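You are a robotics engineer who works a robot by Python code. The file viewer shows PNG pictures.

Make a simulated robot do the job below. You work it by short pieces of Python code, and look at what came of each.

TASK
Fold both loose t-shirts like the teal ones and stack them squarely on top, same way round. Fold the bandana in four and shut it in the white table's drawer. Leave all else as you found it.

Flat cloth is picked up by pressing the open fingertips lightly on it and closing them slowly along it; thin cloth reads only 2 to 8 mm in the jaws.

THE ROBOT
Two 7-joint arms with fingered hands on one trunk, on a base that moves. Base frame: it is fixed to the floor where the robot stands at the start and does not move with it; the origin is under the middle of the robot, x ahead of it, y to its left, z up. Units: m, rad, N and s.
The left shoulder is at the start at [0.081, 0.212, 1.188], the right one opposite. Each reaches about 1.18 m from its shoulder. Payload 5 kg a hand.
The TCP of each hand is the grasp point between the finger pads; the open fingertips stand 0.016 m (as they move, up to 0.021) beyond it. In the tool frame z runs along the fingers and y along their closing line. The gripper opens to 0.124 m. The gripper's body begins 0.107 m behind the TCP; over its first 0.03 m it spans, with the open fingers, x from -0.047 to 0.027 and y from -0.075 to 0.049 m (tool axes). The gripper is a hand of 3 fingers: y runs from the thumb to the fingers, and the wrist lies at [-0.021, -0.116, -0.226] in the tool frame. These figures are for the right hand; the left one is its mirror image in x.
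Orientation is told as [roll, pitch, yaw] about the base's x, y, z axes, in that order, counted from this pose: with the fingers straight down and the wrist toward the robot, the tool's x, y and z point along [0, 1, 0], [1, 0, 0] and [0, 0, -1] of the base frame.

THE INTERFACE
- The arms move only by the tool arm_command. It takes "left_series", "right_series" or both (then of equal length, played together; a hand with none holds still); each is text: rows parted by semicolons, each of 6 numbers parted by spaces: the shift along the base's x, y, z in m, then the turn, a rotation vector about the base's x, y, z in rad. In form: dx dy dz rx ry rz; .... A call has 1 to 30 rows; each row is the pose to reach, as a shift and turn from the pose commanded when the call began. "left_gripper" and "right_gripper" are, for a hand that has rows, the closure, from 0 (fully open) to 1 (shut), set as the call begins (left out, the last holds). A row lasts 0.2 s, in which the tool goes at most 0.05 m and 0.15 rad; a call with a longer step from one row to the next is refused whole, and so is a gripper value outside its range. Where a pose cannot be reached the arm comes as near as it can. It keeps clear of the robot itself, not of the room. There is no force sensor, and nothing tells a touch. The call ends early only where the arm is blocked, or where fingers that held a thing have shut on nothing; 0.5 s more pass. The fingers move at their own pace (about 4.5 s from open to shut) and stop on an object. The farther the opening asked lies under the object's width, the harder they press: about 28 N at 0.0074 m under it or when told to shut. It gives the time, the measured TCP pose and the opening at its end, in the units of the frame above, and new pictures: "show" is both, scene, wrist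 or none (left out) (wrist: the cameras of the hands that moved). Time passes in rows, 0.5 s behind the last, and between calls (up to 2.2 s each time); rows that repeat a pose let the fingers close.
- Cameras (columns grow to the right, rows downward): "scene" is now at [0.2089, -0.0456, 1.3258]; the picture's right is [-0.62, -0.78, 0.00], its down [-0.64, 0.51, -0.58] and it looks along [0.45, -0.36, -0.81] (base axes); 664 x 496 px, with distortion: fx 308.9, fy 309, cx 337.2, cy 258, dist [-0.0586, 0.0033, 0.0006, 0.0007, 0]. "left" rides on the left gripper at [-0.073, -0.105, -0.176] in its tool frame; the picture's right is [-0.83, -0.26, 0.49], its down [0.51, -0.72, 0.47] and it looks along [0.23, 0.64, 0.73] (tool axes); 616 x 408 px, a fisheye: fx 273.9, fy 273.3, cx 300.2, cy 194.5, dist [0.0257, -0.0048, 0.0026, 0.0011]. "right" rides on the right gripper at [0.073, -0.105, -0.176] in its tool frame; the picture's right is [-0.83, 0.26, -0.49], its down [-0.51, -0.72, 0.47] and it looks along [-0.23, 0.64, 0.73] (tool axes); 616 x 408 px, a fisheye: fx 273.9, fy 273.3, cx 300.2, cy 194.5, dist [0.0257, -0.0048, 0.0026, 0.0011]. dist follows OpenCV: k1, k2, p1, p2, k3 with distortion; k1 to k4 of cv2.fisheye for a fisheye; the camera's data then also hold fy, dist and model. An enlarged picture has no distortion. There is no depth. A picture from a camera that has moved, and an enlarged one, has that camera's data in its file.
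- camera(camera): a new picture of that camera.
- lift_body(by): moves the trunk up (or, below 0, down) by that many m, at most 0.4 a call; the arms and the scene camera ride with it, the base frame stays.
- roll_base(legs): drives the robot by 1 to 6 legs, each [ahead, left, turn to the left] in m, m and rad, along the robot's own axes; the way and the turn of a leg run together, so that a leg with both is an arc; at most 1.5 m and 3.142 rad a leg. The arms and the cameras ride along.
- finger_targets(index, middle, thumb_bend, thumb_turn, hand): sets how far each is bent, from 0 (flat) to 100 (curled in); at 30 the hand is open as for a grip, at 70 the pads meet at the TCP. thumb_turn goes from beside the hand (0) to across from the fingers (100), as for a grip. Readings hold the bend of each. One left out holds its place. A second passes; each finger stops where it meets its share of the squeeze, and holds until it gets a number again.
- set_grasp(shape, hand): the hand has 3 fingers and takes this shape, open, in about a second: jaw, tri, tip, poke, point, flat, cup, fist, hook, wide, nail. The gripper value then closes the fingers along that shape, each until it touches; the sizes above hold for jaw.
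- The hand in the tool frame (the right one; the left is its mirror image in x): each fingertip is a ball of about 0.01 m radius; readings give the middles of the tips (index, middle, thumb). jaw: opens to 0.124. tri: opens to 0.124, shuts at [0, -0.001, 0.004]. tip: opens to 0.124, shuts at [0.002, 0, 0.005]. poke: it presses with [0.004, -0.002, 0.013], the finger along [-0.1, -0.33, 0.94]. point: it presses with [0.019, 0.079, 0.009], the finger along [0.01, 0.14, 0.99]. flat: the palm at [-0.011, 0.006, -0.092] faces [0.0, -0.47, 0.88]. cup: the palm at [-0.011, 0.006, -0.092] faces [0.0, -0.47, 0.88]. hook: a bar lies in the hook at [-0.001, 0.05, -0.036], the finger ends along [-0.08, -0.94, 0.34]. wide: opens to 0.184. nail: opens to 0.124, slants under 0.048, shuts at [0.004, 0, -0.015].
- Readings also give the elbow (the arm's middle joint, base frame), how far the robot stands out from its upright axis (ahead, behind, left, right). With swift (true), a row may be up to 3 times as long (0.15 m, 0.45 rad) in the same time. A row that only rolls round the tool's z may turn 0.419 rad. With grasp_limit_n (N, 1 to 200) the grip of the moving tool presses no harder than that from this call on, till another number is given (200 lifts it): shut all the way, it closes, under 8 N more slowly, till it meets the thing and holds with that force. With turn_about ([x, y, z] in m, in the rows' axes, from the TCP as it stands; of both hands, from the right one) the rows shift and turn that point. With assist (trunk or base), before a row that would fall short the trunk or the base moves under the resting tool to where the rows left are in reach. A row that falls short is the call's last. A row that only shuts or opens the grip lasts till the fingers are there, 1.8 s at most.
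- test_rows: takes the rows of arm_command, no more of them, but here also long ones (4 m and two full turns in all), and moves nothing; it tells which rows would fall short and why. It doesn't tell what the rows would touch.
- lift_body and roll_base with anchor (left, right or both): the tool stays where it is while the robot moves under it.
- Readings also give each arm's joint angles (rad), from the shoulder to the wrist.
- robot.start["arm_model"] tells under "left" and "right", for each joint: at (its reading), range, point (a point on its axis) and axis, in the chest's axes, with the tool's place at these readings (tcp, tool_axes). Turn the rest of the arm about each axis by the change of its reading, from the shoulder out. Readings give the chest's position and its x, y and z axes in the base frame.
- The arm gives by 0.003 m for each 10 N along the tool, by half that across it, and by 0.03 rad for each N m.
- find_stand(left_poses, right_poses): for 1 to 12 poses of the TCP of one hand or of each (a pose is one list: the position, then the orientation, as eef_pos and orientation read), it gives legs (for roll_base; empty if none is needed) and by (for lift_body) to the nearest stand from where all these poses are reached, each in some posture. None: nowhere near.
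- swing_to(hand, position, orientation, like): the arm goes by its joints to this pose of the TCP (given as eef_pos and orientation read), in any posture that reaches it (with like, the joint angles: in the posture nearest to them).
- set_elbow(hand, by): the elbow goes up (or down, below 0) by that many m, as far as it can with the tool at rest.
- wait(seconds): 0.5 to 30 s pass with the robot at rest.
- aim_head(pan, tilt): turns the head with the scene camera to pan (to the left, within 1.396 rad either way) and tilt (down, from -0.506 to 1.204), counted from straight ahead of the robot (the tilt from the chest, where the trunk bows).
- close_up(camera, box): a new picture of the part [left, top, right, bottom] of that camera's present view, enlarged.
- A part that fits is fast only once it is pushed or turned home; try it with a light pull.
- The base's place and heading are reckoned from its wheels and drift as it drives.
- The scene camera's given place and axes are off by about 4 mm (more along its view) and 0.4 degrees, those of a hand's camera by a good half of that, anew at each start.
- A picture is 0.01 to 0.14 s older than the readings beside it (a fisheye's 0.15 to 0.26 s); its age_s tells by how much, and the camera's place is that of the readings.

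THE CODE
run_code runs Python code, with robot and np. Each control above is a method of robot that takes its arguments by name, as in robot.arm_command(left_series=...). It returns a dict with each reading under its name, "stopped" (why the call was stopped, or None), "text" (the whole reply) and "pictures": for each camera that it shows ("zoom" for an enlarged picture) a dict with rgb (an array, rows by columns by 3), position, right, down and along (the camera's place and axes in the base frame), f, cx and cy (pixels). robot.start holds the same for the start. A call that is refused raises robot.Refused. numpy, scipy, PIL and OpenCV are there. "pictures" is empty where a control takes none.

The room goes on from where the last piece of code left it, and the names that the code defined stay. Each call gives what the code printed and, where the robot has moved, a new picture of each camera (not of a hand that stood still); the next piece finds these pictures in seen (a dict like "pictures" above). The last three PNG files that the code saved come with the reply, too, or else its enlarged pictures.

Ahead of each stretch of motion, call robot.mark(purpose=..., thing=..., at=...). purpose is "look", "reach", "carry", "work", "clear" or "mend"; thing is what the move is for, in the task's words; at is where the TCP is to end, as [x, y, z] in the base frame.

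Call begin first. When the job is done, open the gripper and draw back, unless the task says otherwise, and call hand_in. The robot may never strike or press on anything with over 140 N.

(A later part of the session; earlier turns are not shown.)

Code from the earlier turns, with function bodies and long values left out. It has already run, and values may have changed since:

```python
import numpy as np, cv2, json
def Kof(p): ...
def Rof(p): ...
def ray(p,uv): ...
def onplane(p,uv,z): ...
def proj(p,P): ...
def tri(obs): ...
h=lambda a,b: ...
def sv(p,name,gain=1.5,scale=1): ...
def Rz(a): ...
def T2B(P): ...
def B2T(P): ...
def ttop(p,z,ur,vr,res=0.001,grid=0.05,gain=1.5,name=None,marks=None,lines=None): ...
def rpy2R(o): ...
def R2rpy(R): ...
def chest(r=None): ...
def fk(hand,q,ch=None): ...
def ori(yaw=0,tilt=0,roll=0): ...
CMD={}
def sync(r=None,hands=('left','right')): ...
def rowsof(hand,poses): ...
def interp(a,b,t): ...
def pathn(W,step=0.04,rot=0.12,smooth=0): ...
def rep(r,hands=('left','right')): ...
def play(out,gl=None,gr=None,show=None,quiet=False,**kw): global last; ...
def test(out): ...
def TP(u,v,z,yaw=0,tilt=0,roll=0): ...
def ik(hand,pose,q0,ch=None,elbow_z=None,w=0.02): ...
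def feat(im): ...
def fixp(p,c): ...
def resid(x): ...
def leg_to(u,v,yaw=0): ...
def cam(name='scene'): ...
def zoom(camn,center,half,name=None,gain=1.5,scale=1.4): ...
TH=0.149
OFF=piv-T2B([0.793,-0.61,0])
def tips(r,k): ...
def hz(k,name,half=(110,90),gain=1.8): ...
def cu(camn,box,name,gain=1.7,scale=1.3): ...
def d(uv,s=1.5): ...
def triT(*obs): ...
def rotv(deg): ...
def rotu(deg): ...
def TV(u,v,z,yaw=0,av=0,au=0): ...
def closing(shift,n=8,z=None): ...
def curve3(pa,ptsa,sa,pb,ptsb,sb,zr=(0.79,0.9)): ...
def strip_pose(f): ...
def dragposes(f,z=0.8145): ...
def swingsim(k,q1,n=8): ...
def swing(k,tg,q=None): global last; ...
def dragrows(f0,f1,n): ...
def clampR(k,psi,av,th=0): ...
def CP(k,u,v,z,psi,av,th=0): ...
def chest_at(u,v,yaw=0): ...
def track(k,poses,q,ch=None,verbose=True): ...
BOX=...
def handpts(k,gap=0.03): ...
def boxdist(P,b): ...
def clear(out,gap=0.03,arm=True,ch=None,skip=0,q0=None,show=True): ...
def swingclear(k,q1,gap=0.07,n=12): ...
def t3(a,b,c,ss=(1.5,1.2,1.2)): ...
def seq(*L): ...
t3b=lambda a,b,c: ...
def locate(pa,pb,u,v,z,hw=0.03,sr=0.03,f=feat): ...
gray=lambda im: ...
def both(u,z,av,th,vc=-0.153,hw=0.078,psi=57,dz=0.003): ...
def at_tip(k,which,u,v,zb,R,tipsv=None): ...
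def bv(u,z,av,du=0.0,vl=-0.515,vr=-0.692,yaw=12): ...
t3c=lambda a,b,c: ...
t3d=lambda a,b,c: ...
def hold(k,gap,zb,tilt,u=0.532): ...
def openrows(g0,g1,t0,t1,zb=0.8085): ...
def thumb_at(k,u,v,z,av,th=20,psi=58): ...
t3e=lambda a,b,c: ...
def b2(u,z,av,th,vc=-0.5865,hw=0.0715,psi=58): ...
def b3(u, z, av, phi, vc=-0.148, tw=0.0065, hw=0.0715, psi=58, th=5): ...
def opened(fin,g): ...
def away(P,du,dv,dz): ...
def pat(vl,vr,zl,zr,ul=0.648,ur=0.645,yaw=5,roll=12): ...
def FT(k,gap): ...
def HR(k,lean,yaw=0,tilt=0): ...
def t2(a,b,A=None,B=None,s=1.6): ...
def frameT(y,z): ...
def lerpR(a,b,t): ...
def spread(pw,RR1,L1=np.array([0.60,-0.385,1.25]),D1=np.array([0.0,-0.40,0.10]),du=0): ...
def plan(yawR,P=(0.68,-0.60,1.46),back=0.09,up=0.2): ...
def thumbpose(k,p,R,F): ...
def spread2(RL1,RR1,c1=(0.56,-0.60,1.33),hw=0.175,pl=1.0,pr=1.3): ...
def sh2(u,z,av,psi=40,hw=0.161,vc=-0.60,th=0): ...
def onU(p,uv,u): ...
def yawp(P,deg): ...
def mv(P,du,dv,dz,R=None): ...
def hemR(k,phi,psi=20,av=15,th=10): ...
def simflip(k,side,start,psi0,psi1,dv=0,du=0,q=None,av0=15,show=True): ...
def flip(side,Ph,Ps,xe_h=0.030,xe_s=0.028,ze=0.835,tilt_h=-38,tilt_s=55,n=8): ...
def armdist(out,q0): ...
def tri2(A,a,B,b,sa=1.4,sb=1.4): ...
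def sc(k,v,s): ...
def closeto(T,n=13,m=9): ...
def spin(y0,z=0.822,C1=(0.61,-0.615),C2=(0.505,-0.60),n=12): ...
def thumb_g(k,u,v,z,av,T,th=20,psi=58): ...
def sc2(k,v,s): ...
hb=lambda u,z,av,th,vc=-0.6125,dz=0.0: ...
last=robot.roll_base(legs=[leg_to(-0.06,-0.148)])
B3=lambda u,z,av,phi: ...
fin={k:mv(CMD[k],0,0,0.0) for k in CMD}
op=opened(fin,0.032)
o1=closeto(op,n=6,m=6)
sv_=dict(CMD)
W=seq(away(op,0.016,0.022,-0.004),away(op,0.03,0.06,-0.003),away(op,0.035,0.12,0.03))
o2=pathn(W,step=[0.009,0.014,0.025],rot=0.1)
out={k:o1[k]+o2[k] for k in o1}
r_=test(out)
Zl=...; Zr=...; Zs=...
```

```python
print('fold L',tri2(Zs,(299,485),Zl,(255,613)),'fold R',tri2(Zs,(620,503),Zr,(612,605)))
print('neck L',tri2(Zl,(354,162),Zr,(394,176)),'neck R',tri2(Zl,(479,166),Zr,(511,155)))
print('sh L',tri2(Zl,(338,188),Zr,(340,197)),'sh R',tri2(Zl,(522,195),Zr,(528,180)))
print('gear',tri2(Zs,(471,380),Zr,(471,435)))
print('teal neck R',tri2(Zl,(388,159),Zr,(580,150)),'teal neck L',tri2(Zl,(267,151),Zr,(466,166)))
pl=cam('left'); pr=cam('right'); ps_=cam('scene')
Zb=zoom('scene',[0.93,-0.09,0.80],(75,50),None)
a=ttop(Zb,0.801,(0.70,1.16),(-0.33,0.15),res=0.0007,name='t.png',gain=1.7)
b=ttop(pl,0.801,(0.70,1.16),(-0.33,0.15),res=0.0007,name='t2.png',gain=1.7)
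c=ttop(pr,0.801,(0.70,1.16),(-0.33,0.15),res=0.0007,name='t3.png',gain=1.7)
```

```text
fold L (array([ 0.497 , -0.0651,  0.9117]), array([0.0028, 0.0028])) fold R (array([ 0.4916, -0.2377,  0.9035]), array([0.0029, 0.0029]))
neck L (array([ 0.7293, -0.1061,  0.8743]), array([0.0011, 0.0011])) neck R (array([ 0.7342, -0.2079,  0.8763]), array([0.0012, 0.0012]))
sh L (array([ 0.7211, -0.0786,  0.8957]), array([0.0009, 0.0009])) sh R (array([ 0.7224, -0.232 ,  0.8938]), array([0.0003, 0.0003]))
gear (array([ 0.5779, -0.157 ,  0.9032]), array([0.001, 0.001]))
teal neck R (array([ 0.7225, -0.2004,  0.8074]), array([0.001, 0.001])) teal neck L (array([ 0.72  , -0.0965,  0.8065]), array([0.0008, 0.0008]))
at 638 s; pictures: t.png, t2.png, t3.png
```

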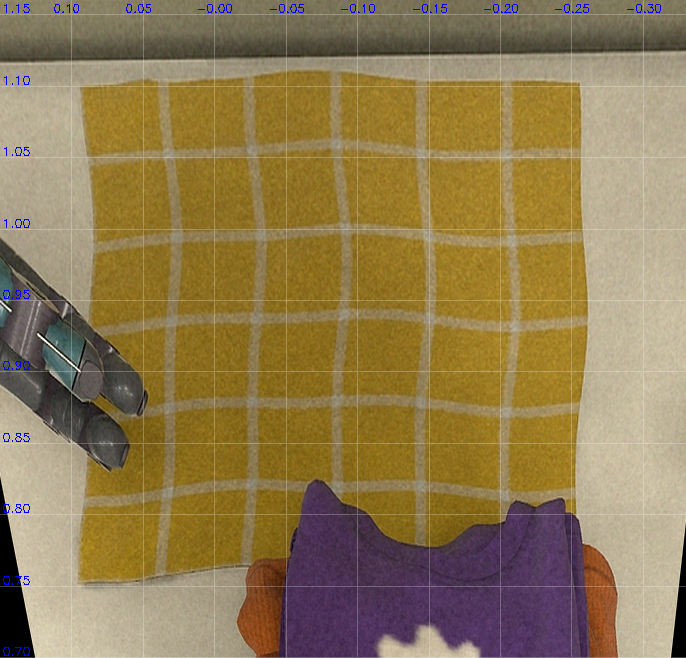

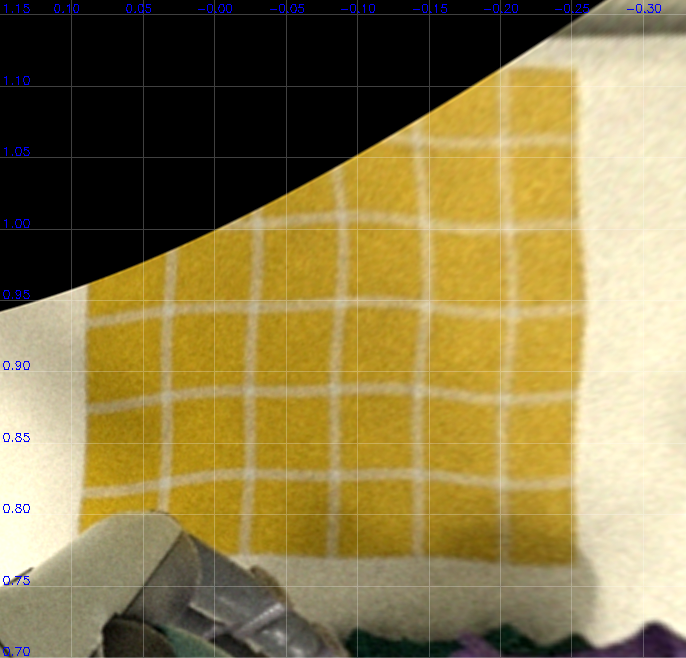

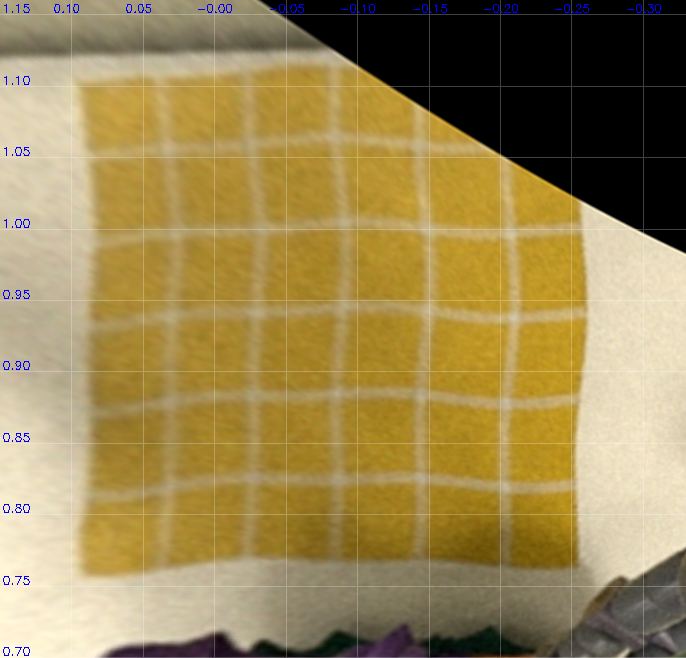

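```python
BOX['teal']=((0.478,0.737),(-0.272,-0.04),(0.8,0.92))
S_=0.345; CB=np.array([0.935,-0.082]); LEAD=0.1125
def bpose(c,ang,z=0.8125):
    # c: centre of the cloth, ang: its turn in degrees (0 at the start, -90 at the end)
    h=np.array([np.sin(np.radians(ang)),-np.cos(np.radians(ang))])
    t=np.array(c)+LEAD*h; return TP(t[0],t[1],z,ang)
def corners(c,ang):
    a=np.radians(ang); R=np.array([[np.cos(a),-np.sin(a)],[np.sin(a),np.cos(a)]])
    return np.array(c)+np.array([[1,1],[1,-1],[-1,-1],[-1,1]])*S_/2@R.T
from scipy.interpolate import PchipInterpolator as PC
K=np.array([[0.935,-0.082,0],[0.935,-0.30,0],[0.93,-0.40,-6],[0.895,-0.50,-25],[0.84,-0.56,-48],[0.77,-0.585,-72],[0.69,-0.585,-87],[0.64,-0.585,-90],[0.578,-0.585,-90]])
s=np.r_[0,np.cumsum(np.linalg.norm(np.diff(K*[1,1,0.0025],axis=0),axis=1))]; f=PC(s,K); KK=f(np.linspace(0,s[-1],50))
def dseg(P,a,b):
    t=np.clip((P-a)@(b-a)/((b-a)@(b-a)),0,1); return np.linalg.norm(P-(a+t*(b-a)))
mn=9
for k_ in KK:
    C=corners(k_[:2],k_[2]); E=np.concatenate([C[i]+(C[(i+1)%4]-C[i])*np.linspace(0,1,20)[:,None] for i in range(4)])
    D=boxdist(np.c_[E,np.full(len(E),0.81)],((0.478,0.725),(-0.255,-0.05),(0.8,0.9))).min(); mn=min(mn,D)
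print('gap to stack',round(mn,3),'max u',max(corners(k_[:2],k_[2])[:,0].max() for k_ in KK).round(3),'min v',min(corners(k_[:2],k_[2])[:,1].min() for k_ in KK).round(3),'length',s[-1])
b0=B2T([*last['robot x, y, heading'][:2],0])
for bu in (-0.06,-0.03,0.0):
    du,dv=bu-b0[0],-0.585-b0[1]; q_=np.array([1.3,0.3,-1.0,0.9,0.5,-0.9,0.3]); Q=[]; w=0
    for k_ in KK[::7]:
        q_,e,er,el=ik('left',mv(bpose(k_[:2],k_[2]),-du,-dv,0),q_,None,w=0.03); Q.append(q_.round(2)); w=max(w,e+0.1*er)
    print(bu,round(w,4)); print(np.array(Q))
```

```text
gap to stack 0.038 max u 1.126 min v -0.812 length 0.831443948142355
-0.06 0.0001
[[ 1.35  0.39 -0.76  0.51  0.86 -0.77 -0.04]
 [ 1.3   0.33 -0.81  0.69  0.68 -0.84  0.25]
 [ 1.3   0.22 -0.86  0.71  0.55 -0.88  0.42]
 [ 1.27  0.16 -0.91  0.82  0.56 -0.91  0.38]
 [ 1.19  0.23 -0.97  1.11  0.76 -0.95  0.09]
 [ 1.12  0.37 -1.    1.37  1.08 -1.02 -0.39]
 [ 1.04  0.52 -1.02  1.61  1.3  -1.13 -0.73]
 [ 0.93  0.65 -1.05  1.91  1.22 -1.11 -0.61]]
-0.03 0.0
[[ 1.26  0.5  -0.8   0.76  0.83 -0.82  0.12]
 [ 1.24  0.42 -0.84  0.88  0.66 -0.89  0.35]
 [ 1.24  0.3  -0.88  0.9   0.53 -0.95  0.51]
 [ 1.23  0.23 -0.94  0.99  0.54 -0.97  0.46]
 [ 1.17  0.29 -1.01  1.23  0.73 -0.97  0.18]
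 [ 1.11  0.42 -1.05  1.47  1.06 -1.   -0.31]
 [ 1.04  0.57 -1.08  1.69  1.29 -1.09 -0.66]
 [ 0.94  0.69 -1.11  1.98  1.19 -1.07 -0.55]]
0.0 0.0
[[ 1.19  0.58 -0.81  0.93  0.81 -0.86  0.22]
 [ 1.18  0.49 -0.85  1.04  0.64 -0.94  0.43]
 [ 1.19  0.36 -0.89  1.06  0.51 -1.    0.58]
 [ 1.18  0.28 -0.95  1.13  0.52 -1.01  0.53]
 [ 1.14  0.33 -1.03  1.34  0.7  -0.99  0.25]
 [ 1.09  0.46 -1.09  1.56  1.04 -0.99 -0.24]
 [ 1.04  0.61 -1.12  1.78  1.27 -1.06 -0.6 ]
 [ 0.93  0.73 -1.15  2.04  1.16 -1.04 -0.49]]
at 638 s; pictures: none, as the robot has not moved
```

```python
Lt=TP(0.85,0.19,0.975,0,0)
cL=CMD['left'][1]
Wl=[(T2B([0.715,0.06,0.99]),lerpR(cL,Lt[1],0.25)),(T2B([0.76,0.12,0.99]),lerpR(cL,Lt[1],0.6)),(T2B([0.81,0.165,0.98]),lerpR(cL,Lt[1],0.87)),Lt]
Wr=[CP('right',0.64,-0.365,1.0,58,-118,8),CP('right',0.54,-0.375,1.0,58,-82,12),CP('right',0.44,-0.38,0.965,58,-45,18),CP('right',0.395,-0.385,0.92,58,-20,20)]
out=pathn({'left':Wl,'right':Wr},step=0.038,rot=0.12,smooth=2)
r_=test(out); q=clear(out,gap=0.11)
for k in out:
    q_=np.array(last[k+'_joint angles']); L=[]
    for P_ in out[k]:
        q_=ik(k,P_,q_,None,w=0.03)[0]; L.append(q_.round(2))
    print(k); print(np.array(L)[::4])
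```

```text
18 rows: every row is in reach
left fingertips at the last pose, as now bent (base frame): [[0.833, 0.294, 0.969], [0.829, 0.318, 0.969], [0.779, 0.295, 0.971]]
right fingertips at the last pose, as now bent (base frame): [[0.445, -0.32, 0.941], [0.466, -0.33, 0.934], [0.429, -0.345, 0.895]]
left clear {} ik worst 0.0 q end [ 2.    0.75 -2.1   1.3   1.32 -0.64  0.78]
right clear {'teal': (0.049, 0, 0)} ik worst 0.0001 q end [-0.22  0.85  0.01  2.01  2.72 -0.69 -1.71]
left
[[ 1.73  0.8  -1.8   1.23  2.38 -1.05  0.77]
 [ 1.86  0.82 -1.88  1.31  2.12 -0.97  0.75]
 [ 1.96  0.82 -1.98  1.36  1.82 -0.86  0.73]
 [ 2.    0.8  -2.05  1.36  1.56 -0.75  0.75]
 [ 2.    0.76 -2.1   1.31  1.36 -0.66  0.77]]
right
[[ 1.74  0.88 -1.83  1.34  2.46 -0.96  0.7 ]
 [ 1.68  1.13 -1.76  1.68  2.37 -0.64  0.43]
 [ 1.35  1.33 -1.51  1.95  2.57 -0.33 -0.23]
 [ 0.12  1.26 -0.34  2.07  2.83 -0.34 -1.12]
 [-0.2   0.93 -0.01  2.04  2.74 -0.6  -1.61]]
at 638 s; pictures: scene
```

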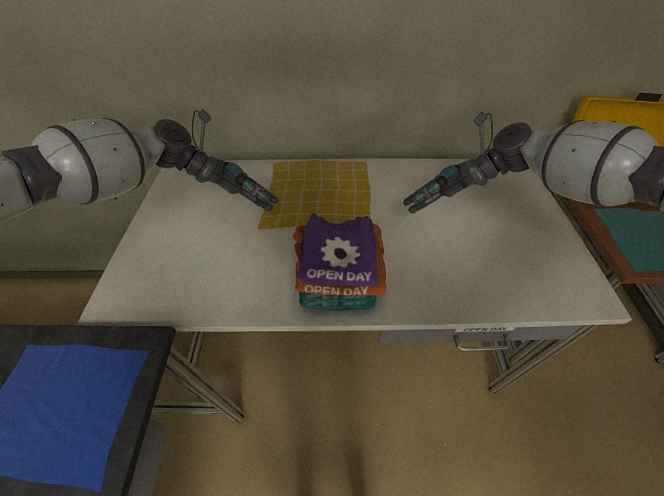

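```python
robot.mark(purpose='reach',thing='bandana',at=[float(x) for x in bpose(CB,0)[0]])
play(out,gl=0.0,gr=0.55)
last=robot.roll_base(legs=[leg_to(-0.04,-0.59)]); sync(); rep(last)
print(B2T([*last['robot x, y, heading'][:2],0]),last['robot x, y, heading'][2]-TH)
pl=cam('left'); ps_=cam('scene')
ttop(pl,0.801,(0.70,1.16),(-0.45,0.15),res=0.0008,name='t.png',gain=1.7)
Zb=zoom('scene',[0.90,-0.12,0.80],(100,70),None)
ttop(Zb,0.801,(0.70,1.16),(-0.45,0.15),res=0.0008,name='t2.png',gain=1.7)
for uv in [(215,323),(460,322)]: print(B2T(onplane(ps_,uv,0.80)).round(3))
```

```text
left T [0.8512 0.1882 0.9749] err [ 0.0015 -0.0016 -0.0001] rot 0.004 gap 0.117 bend [30.0, 30.0, 33.0, 97.0] q [2.009, 0.744, -2.131, 1.295, 1.33, -0.632, 0.791] elbow [0.36 0.36 1.37]
right T [ 0.3951 -0.3861  0.9191] err [ 0.0003 -0.0011 -0.0009] rot 0.002 gap 0.0568 bend [52.0, 52.0, 50.0, 100.0] q [-0.208, 0.7, 0.113, 2.005, 2.478, -0.778, -1.511] elbow [-0.16 -0.67  1.  ]
left T [ 0.868  -0.2344  0.9753] err [0. 0. 0.] rot 0.000 gap 0.117 bend [30.0, 30.0, 33.0, 97.0] q [2.009, 0.744, -2.131, 1.295, 1.33, -0.632, 0.791] elbow [ 0.37 -0.06  1.37]
right T [ 0.418  -0.814   0.9191] err [0. 0. 0.] rot 0.000 gap 0.0568 bend [52.0, 52.0, 50.0, 100.0] q [-0.206, 0.7, 0.113, 2.005, 2.48, -0.778, -1.511] elbow [-0.13 -1.11  1.  ]
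[-0.0318 -0.5854  0.    ] 0.014000000000000012
[[ 0.458 -0.278  0.8  ]]
[[ 0.47  -0.877  0.8  ]]
at 649 s; pictures: scene, right, left, t.png, t2.png
```

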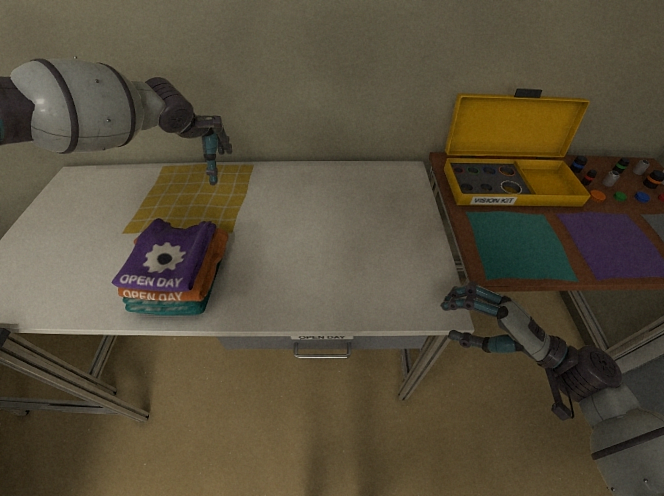

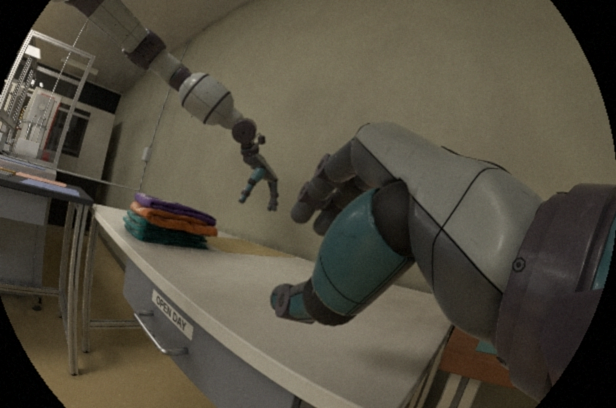

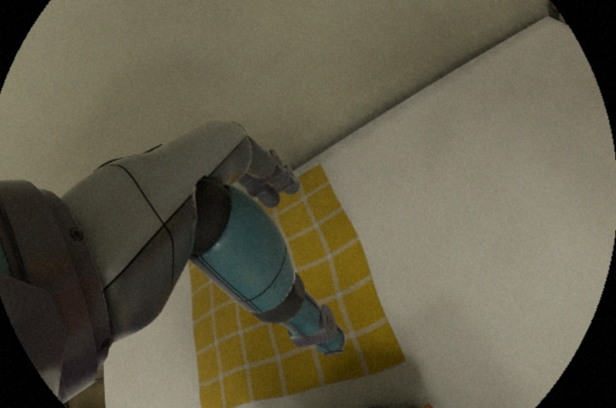

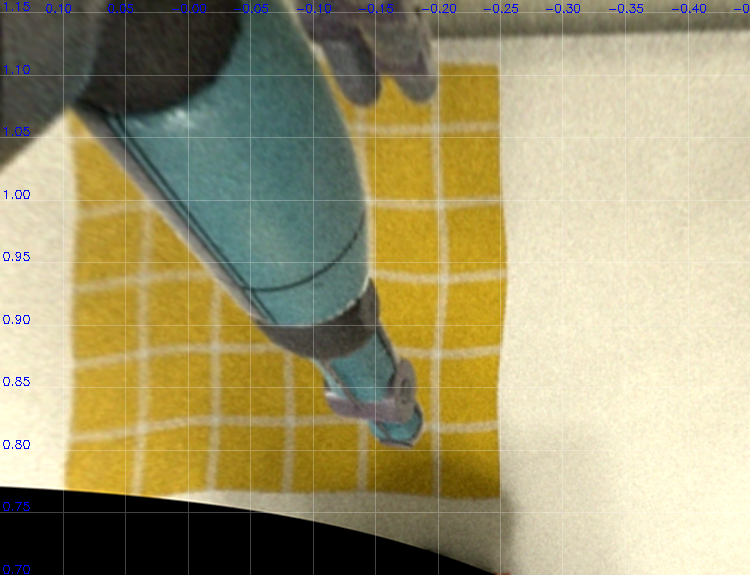

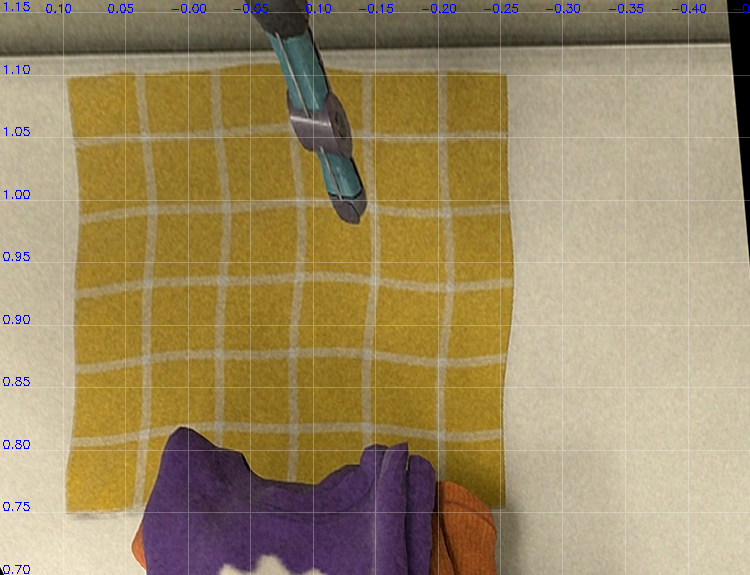

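```python
print(last['left_fingertips'])
CB=np.array([0.933,-0.080]); K[0,:2]=CB; K[1,0]=CB[0]
def bpose(c,ang,z=0.8115,tilt=0.8):
    h=np.array([np.sin(np.radians(ang)),-np.cos(np.radians(ang))])
    t=np.array(c)+LEAD*h; return TP(t[0],t[1],z,ang,tilt)
P0=bpose(CB,0)
out=pathn({'left':[mv(P0,-0.015,-0.008,0.085),mv(P0,0,0,0.035),mv(P0,0,0,0.010),P0]},step=[0.035,0.028,0.013,0.005],rot=0.1)
r_=test(out); clear(out,gap=0.12)
if 'every row' in r_['text']:
    play(out); print(tips(last,'left'))
    Zl=zoom('left',[0.93,-0.2,0.80],(140,110),'b.png',1.7,1.4)
```

```text
[[-0.0083, 0.0709, 0.0039], [0.0164, 0.0708, 0.0042], [0.0002, -0.0718, 0.0025]]
9 rows: every row is in reach
left fingertips at the last pose, as now bent (base frame): [[1.015, -0.064, 0.807], [1.012, -0.04, 0.806], [0.873, -0.076, 0.808]]
left clear {'table': (-0.003, 8, 2)} ik worst 0.0 q end [ 1.64  0.53 -1.97  0.71  1.65 -0.45  0.28]
left T [ 0.9337 -0.1914  0.814 ] err [0.0005 0.0012 0.0025] rot 0.003 gap 0.117 bend [30.0, 30.0, 33.0, 98.0] q [1.649, 0.532, -1.979, 0.709, 1.663, -0.449, 0.283] elbow [ 0.42 -0.15  1.23]
[[ 1.0047 -0.1996  0.8113]
 [ 1.0063 -0.1748  0.8099]
 [ 0.861  -0.1918  0.8103]]
at 653 s; pictures: scene, left, b.png
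```

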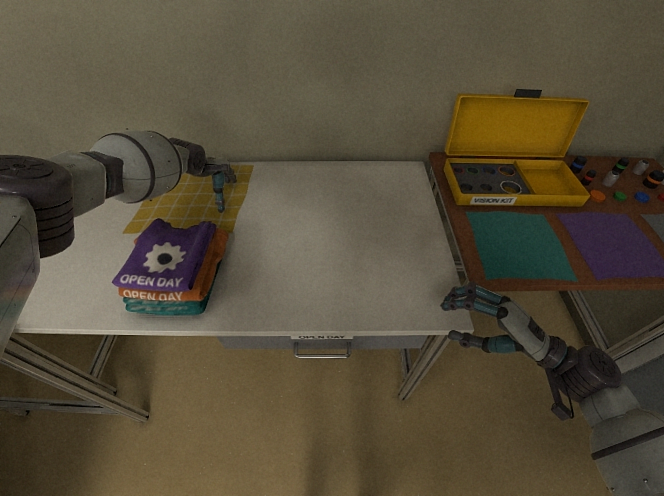

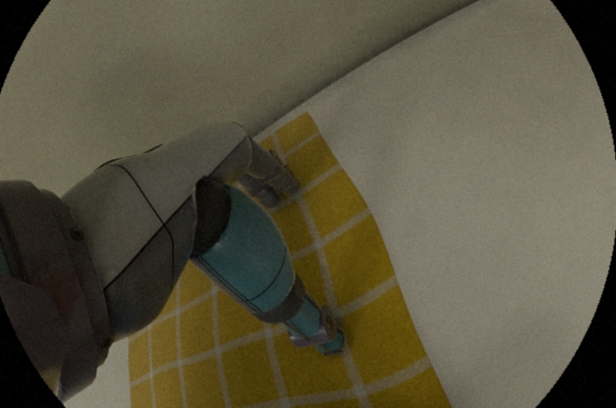

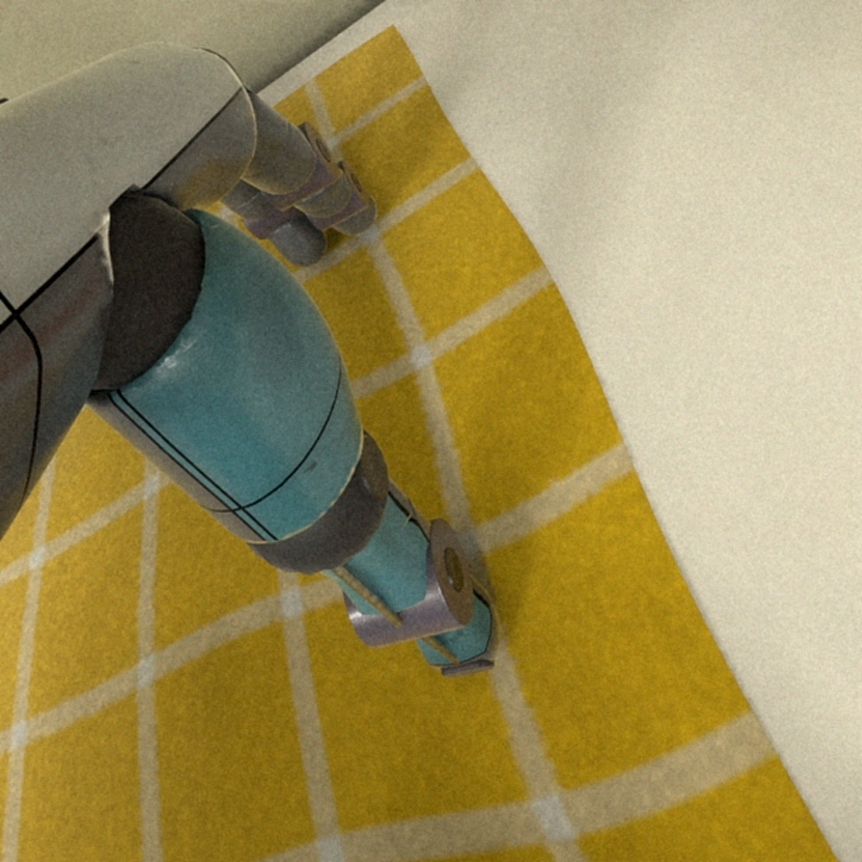

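```python
s=np.r_[0,np.cumsum(np.linalg.norm(np.diff(K*[1,1,0.0025],axis=0),axis=1))]; f=PC(s,K)
ss=np.r_[0.005,0.014,0.026,0.04,0.055,0.07,0.08]
robot.mark(purpose='carry',thing='bandana: slide it to the free front edge',at=[float(x) for x in bpose(K[-1,:2],-90)[0]])
play({'left':[bpose(f(x)[:2],f(x)[2],0.811) for x in ss]}); print(tips(last,'left'))
Zl=zoom('left',B2T(np.array(last['left_eef_pos']))+[0,-0.008,-0.014],(140,110),'b.png',1.7,1.4)
Zb=zoom('scene',[0.90,-0.2,0.80],(100,70),'a.png',1.7,1.4)
```

```text
left T [ 0.9342 -0.2712  0.8142] err [0.0009 0.0018 0.0032] rot 0.007 gap 0.112 bend [30.0, 30.0, 38.0, 97.0] q [1.709, 0.471, -2.1, 0.817, 1.477, -0.436, 0.616] elbow [ 0.43 -0.18  1.25]
[[ 1.0052 -0.2793  0.8116]
 [ 1.0054 -0.2551  0.8107]
 [ 0.8665 -0.2727  0.8105]]
at 657 s; pictures: scene, left, b.png, a.png
```

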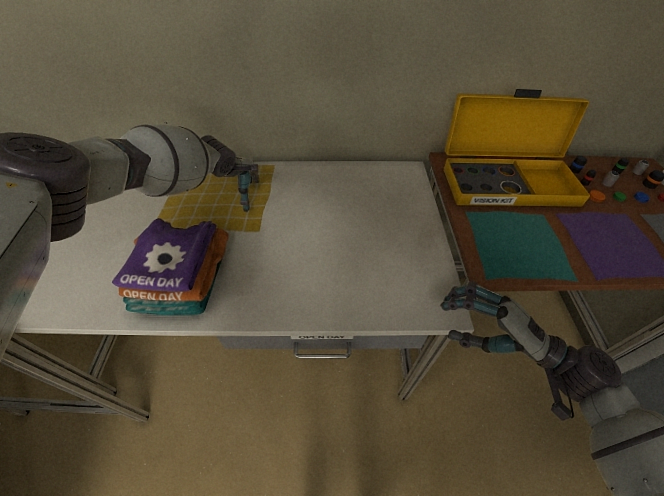

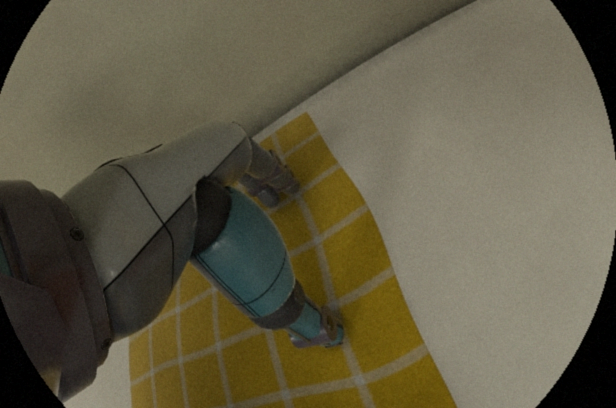

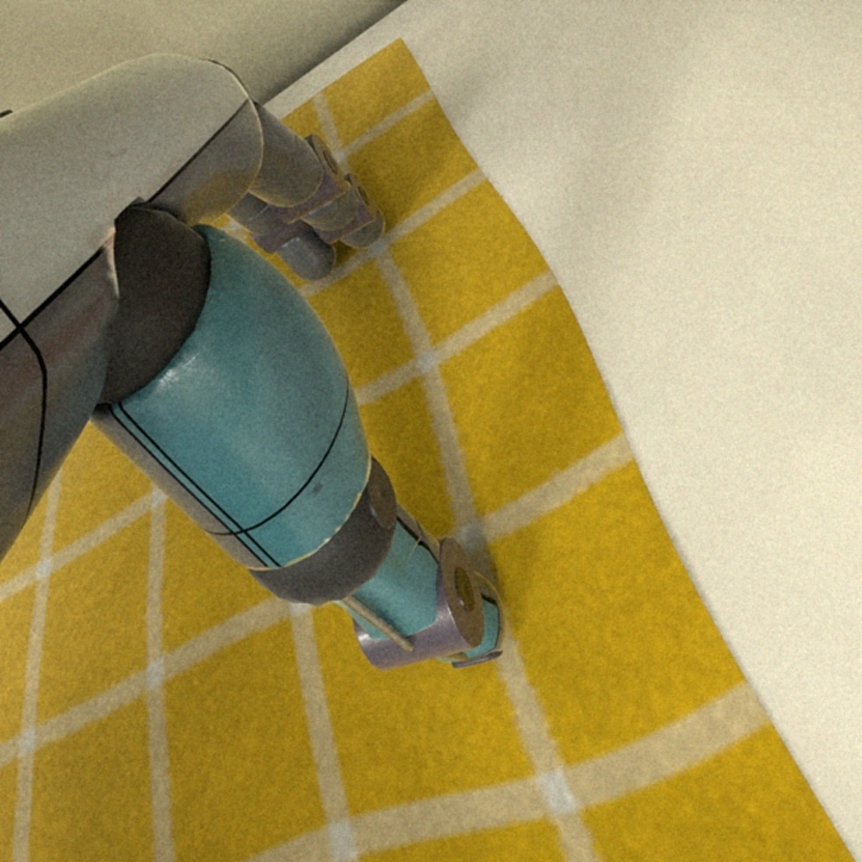

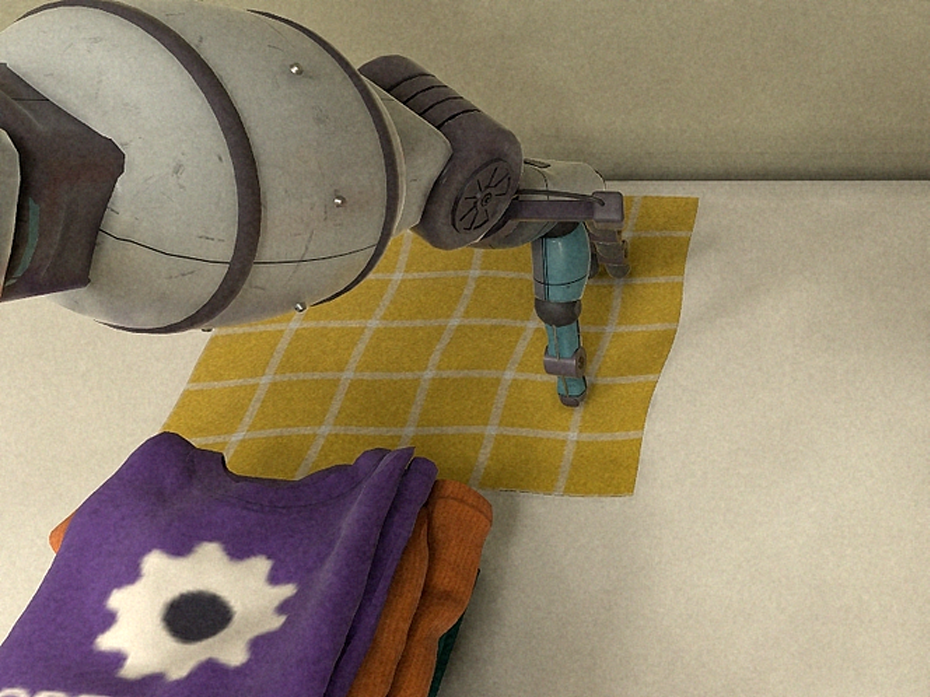

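```python
send=s[7]
ss=np.arange(0.088,send,0.0235); ss=np.r_[0.086,0.10,np.linspace(0.12,send-0.018,27),send]
rows=[bpose(f(x)[:2],f(x)[2],0.8116,0.4) for x in ss]
r_=test({'left':rows}); clear({'left':rows},gap=0.115)
print(max(np.linalg.norm(rows[i+1][0]-rows[i][0]) for i in range(len(rows)-1)))
if 'every row' in r_['text']:
    play({'left':rows}); print(tips(last,'left'))
    ps_=cam('scene'); sv(ps_,'a.png',1.6,1.4)
    ttop(ps_,0.801,(0.38,0.90),(-0.85,-0.30),res=0.0008,name='t.png',gain=1.7)
    pl=cam('left'); ttop(pl,0.801,(0.38,0.90),(-0.85,-0.30),res=0.0008,name='t2.png',gain=1.7)
```

```text
30 rows: every row is in reach
left fingertips at the last pose, as now bent (base frame): [[0.603, -0.586, 0.807], [0.627, -0.583, 0.806], [0.59, -0.447, 0.808]]
left clear {'table': (-0.003, 0, 0), 'drawer': (0.019, 1, 0)} ik worst 0.0 q end [ 1.72  0.62 -2.04  1.8   1.72 -0.47 -0.63]
0.025437752176600343
left T [ 0.5287 -0.5848  0.8134] err [0.0012 0.0003 0.0018] rot 0.011 gap 0.1168 bend [30.0, 30.0, 34.0, 97.0] q [1.707, 0.63, -2.025, 1.801, 1.703, -0.475, -0.616] elbow [ 0.4  -0.11  1.25]
[[ 0.5208 -0.6558  0.8104]
 [ 0.5457 -0.6564  0.8096]
 [ 0.53   -0.5119  0.8112]]
at 667 s; pictures: scene, left, a.png, t.png, t2.png
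```

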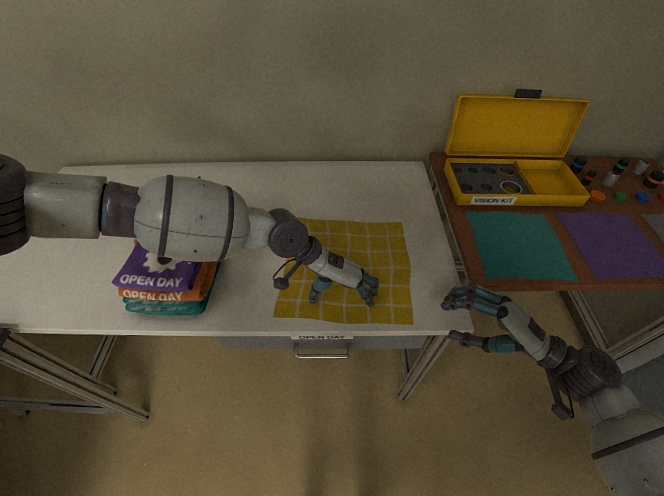

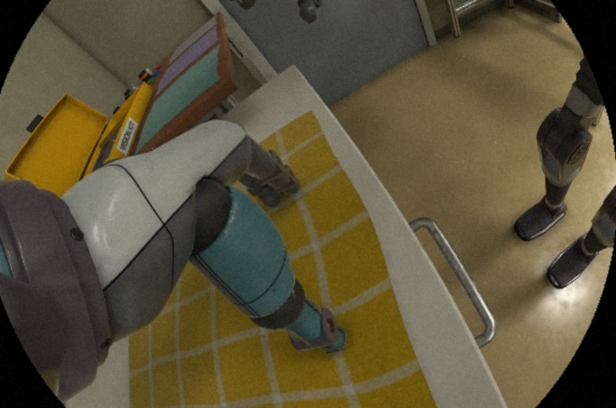

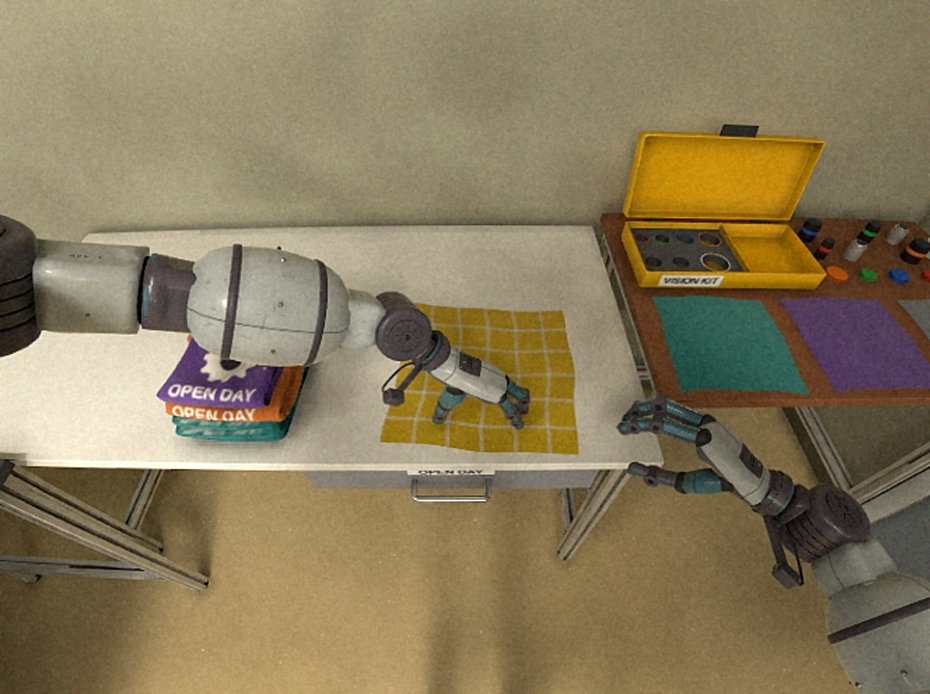

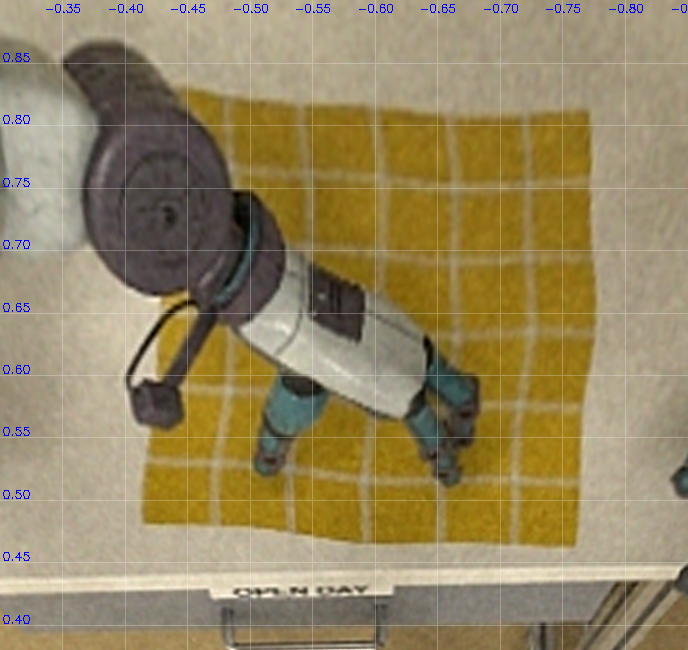

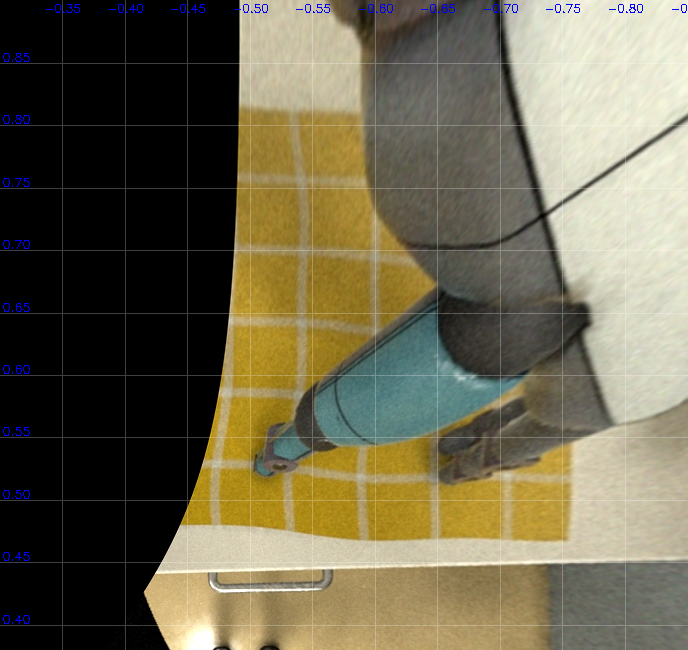

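```python
Zs=zoom('scene',[0.45,-0.60,0.79],(130,60),'a.png',1.6,1.4)
Zr=zoom('right',[0.45,-0.58,0.77],(70,60),'c.png',1.9,1.4)
Zl=zoom('left',[0.44,-0.58,0.78],(130,150),'b.png',1.7,1.4)
```

```text
at 670 s; pictures: a.png, c.png, b.png
```

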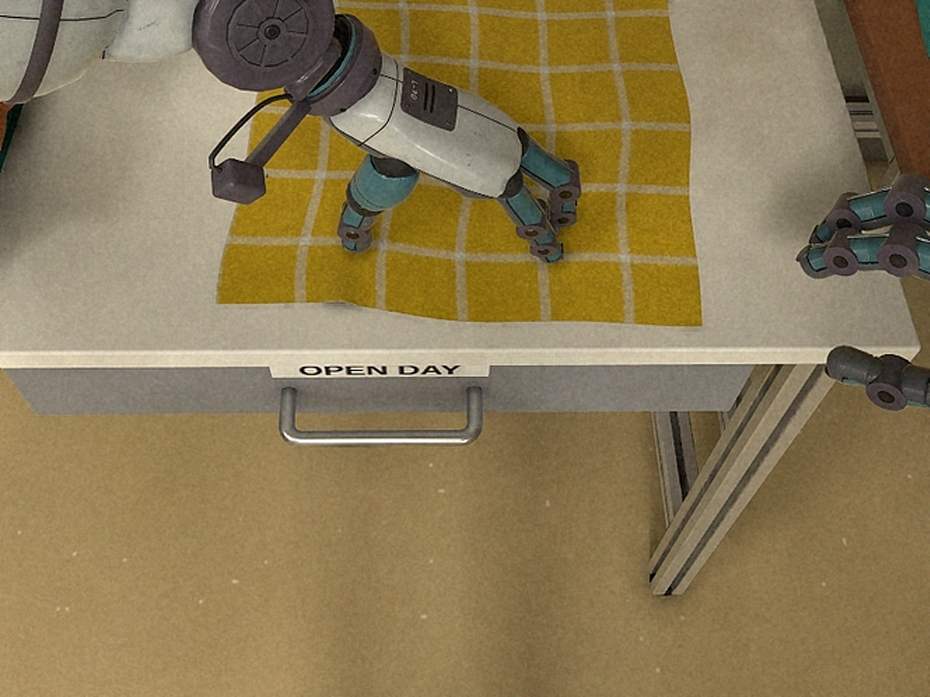

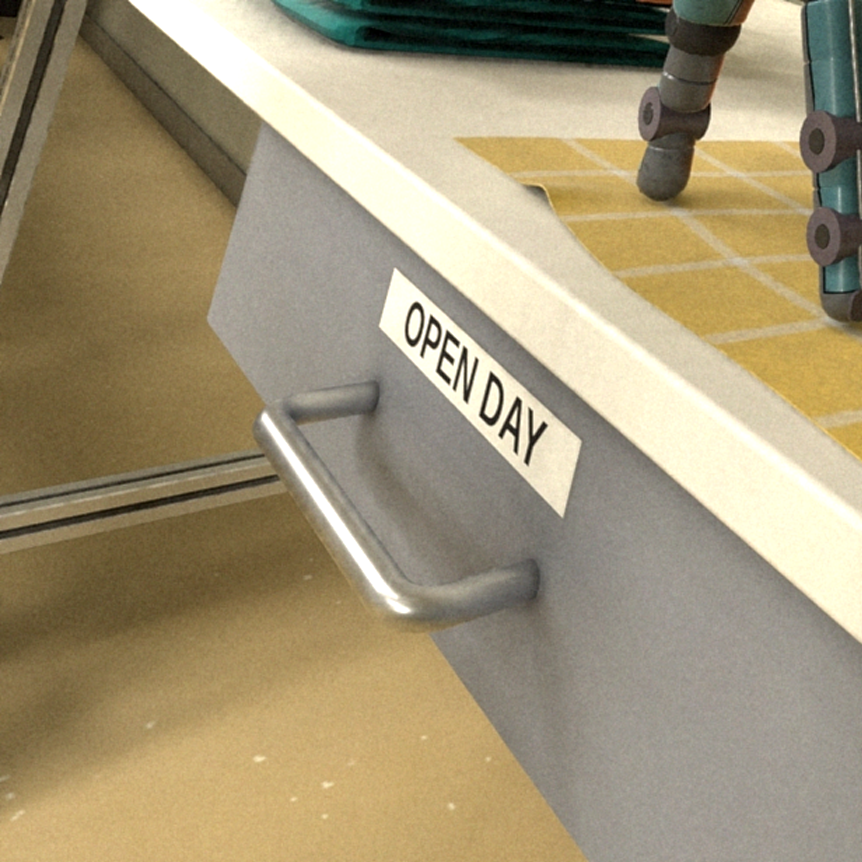

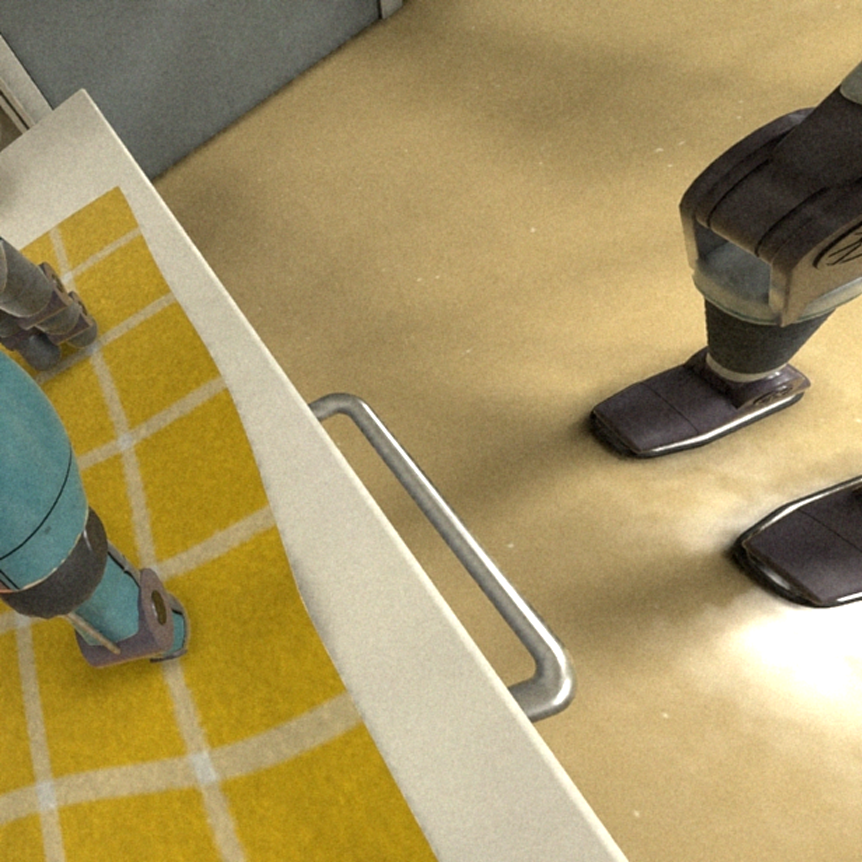

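```python
print('left cam edge',[B2T(onplane(Zl,d(uv,1.4),0.799))[0].round(4) for uv in [(87,91),(310,404),(510,690),(627,860)]])
print('scene edge top',[B2T(onplane(Zs,d(uv,1.4),0.80))[0].round(4) for uv in [(5,351),(300,350),(600,348),(915,346)]])
print('scene edge low',[B2T(onplane(Zs,d(uv,1.4),0.778))[0].round(4) for uv in [(5,367),(600,364),(800,363)]])
print('right edge low',[B2T(onplane(Zr,d(uv,1.4),0.778))[0].round(4) for uv in [(130,3),(262,120),(583,404),(860,643)]])
print('label L',tri2(Zs,(272,378),Zr,(379,327)),'label R',tri2(Zs,(489,376),Zr,(561,517)))
print('drawer low L',tri2(Zs,(38,414),Zr,(208,320)))
print('handle L',tri2(Zs,(291,433),Zr,(270,422)),'R',tri2(Zs,(472,434),Zr,(397,605)))
print('handle L',tri2(Zl,(556,678),Zr,(270,422)),'R',tri2(Zl,(350,404),Zr,(397,605)))
print('corner L',tri2(Zs,(217,303),Zr,(456,138)),'corner R',tri2(Zs,(702,325),Zl,(119,186)))
```

```text
left cam edge [array([ 0.4528, -0.8875,  0.799 ]), array([ 0.444 , -0.5663,  0.799 ]), array([ 0.4422, -0.4726,  0.799 ]), array([ 0.4419, -0.441 ,  0.799 ])]
scene edge top [array([ 0.4362, -0.2874,  0.8   ]), array([ 0.4401, -0.4872,  0.8   ]), array([ 0.4449, -0.6908,  0.8   ]), array([ 0.4499, -0.9051,  0.8   ])]
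scene edge low [array([ 0.4343, -0.281 ,  0.778 ]), array([ 0.4432, -0.6933,  0.778 ]), array([ 0.4462, -0.8323,  0.778 ])]
right edge low [array([ 0.4264, -0.0294,  0.778 ]), array([ 0.433 , -0.3168,  0.778 ]), array([ 0.4405, -0.638 ,  0.778 ]), array([ 0.4448, -0.7653,  0.778 ])]
label L (array([ 0.4508, -0.4593,  0.7308]), array([0.0012, 0.0012])) label R (array([ 0.4539, -0.6186,  0.7321]), array([0.0008, 0.0008]))
drawer low L (array([ 0.4476, -0.2674,  0.6615]), array([0.0011, 0.0011]))
handle L (array([ 0.4172, -0.4735,  0.706 ]), array([0.0007, 0.0007])) R (array([ 0.4168, -0.6061,  0.7107]), array([0.0007, 0.0007]))
handle L (array([ 0.4189, -0.469 ,  0.7034]), array([0.0007, 0.0007])) R (array([ 0.4204, -0.5996,  0.7059]), array([0.0009, 0.0009]))
corner L (array([ 0.476 , -0.4261,  0.7992]), array([0.0012, 0.0012])) corner R (array([ 0.4671, -0.7645,  0.7922]), array([0.0002, 0.0002]))
at 670 s; pictures: none, as the robot has not moved
```

```python
anchor=T2B([0.441,-0.538,0.0]); cl=T2B([0.478,-0.42,0.8]); cr=T2B([0.465,-0.76,0.8])
print(TH,OFF)
TH=TH+0.0225; OFF=anchor-np.array([0.441,-0.547,0.0])@Rz(TH).T
print(TH,OFF)
BOX['drawer']=((0.454,1.0),(-0.82,-0.275),(0.66,0.778)); BOX['handle']=((0.411,0.452),(-0.62,-0.474),(0.696,0.714))
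BOX['teal']=((0.478,0.74),(-0.28,-0.04),(0.8,0.92))
print('left cam edge',[B2T(onplane(Zl,d(uv,1.4),0.799))[0].round(4) for uv in [(87,91),(310,404),(510,690),(627,860)]])
print('corners',B2T(cl),B2T(cr),'tcp',B2T(CMD['left'][0]),'base',B2T([*last['robot x, y, heading'][:2],0]),last['robot x, y, heading'][2]-TH)
Zt=zoom('scene',[0.62,-0.60,0.80],(110,80),None)
ttop(Zt,0.801,(0.40,0.88),(-0.85,-0.35),res=0.0007,name='t.png',gain=1.7)
```

```text
0.149 [-0.0079 -0.0139  0.    ]
0.17149999999999999 [-0.0198 -0.0168  0.    ]
left cam edge [array([ 0.4449, -0.8967,  0.799 ]), array([ 0.4433, -0.5754,  0.799 ]), array([ 0.4436, -0.4816,  0.799 ]), array([ 0.444 , -0.4501,  0.799 ])]
corners [ 0.4806 -0.4299  0.8   ] [ 0.46   -0.7695  0.8   ] tcp [ 0.5264 -0.5959  0.8116] base [-0.0327 -0.5836  0.    ] -0.00849999999999998
at 673 s; pictures: t.png
```

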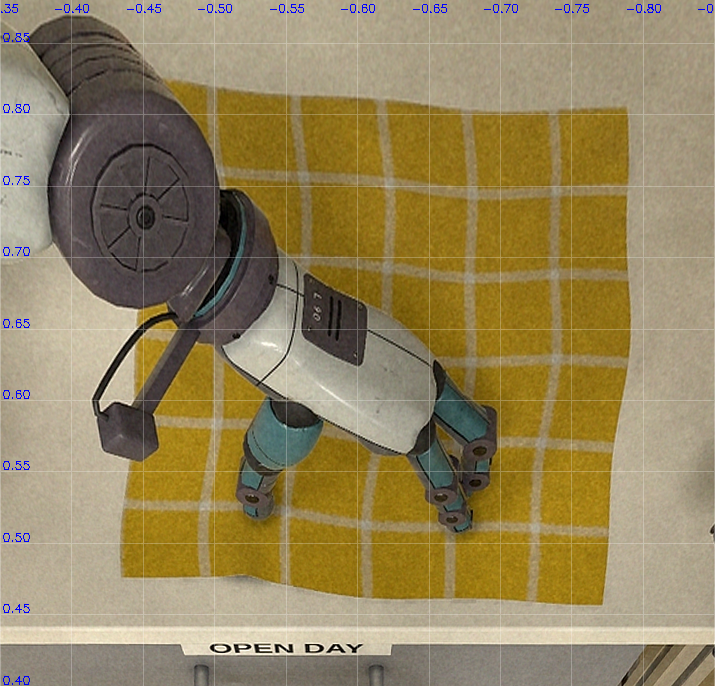

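```python
end=TP(0.464,-0.586,0.8116,-87.9,0.4)
out=pathn({'left':[end]},step=0.009,rot=0.05)
play(out); print(tips(last,'left'))
Zs=zoom('scene',[0.45,-0.59,0.79],(110,60),'a.png',1.6,1.4)
Zr=zoom('right',[0.44,-0.66,0.78],(100,85),'c.png',1.9,1.4)
Zl=zoom('left',[0.43,-0.58,0.79],(130,150),'b.png',1.7,1.4)
```

```text
left T [ 0.4655 -0.5868  0.8132] err [ 0.0016 -0.0005  0.0016] rot 0.010 gap 0.1104 bend [30.0, 30.0, 38.0, 97.0] q [1.735, 0.679, -2.108, 1.97, 1.363, -0.401, -0.237] elbow [ 0.4  -0.1   1.27]
[[ 0.4598 -0.658   0.8105]
 [ 0.4835 -0.6577  0.8088]
 [ 0.462  -0.5199  0.8109]]
at 679 s; pictures: scene, left, a.png, c.png, b.png
```

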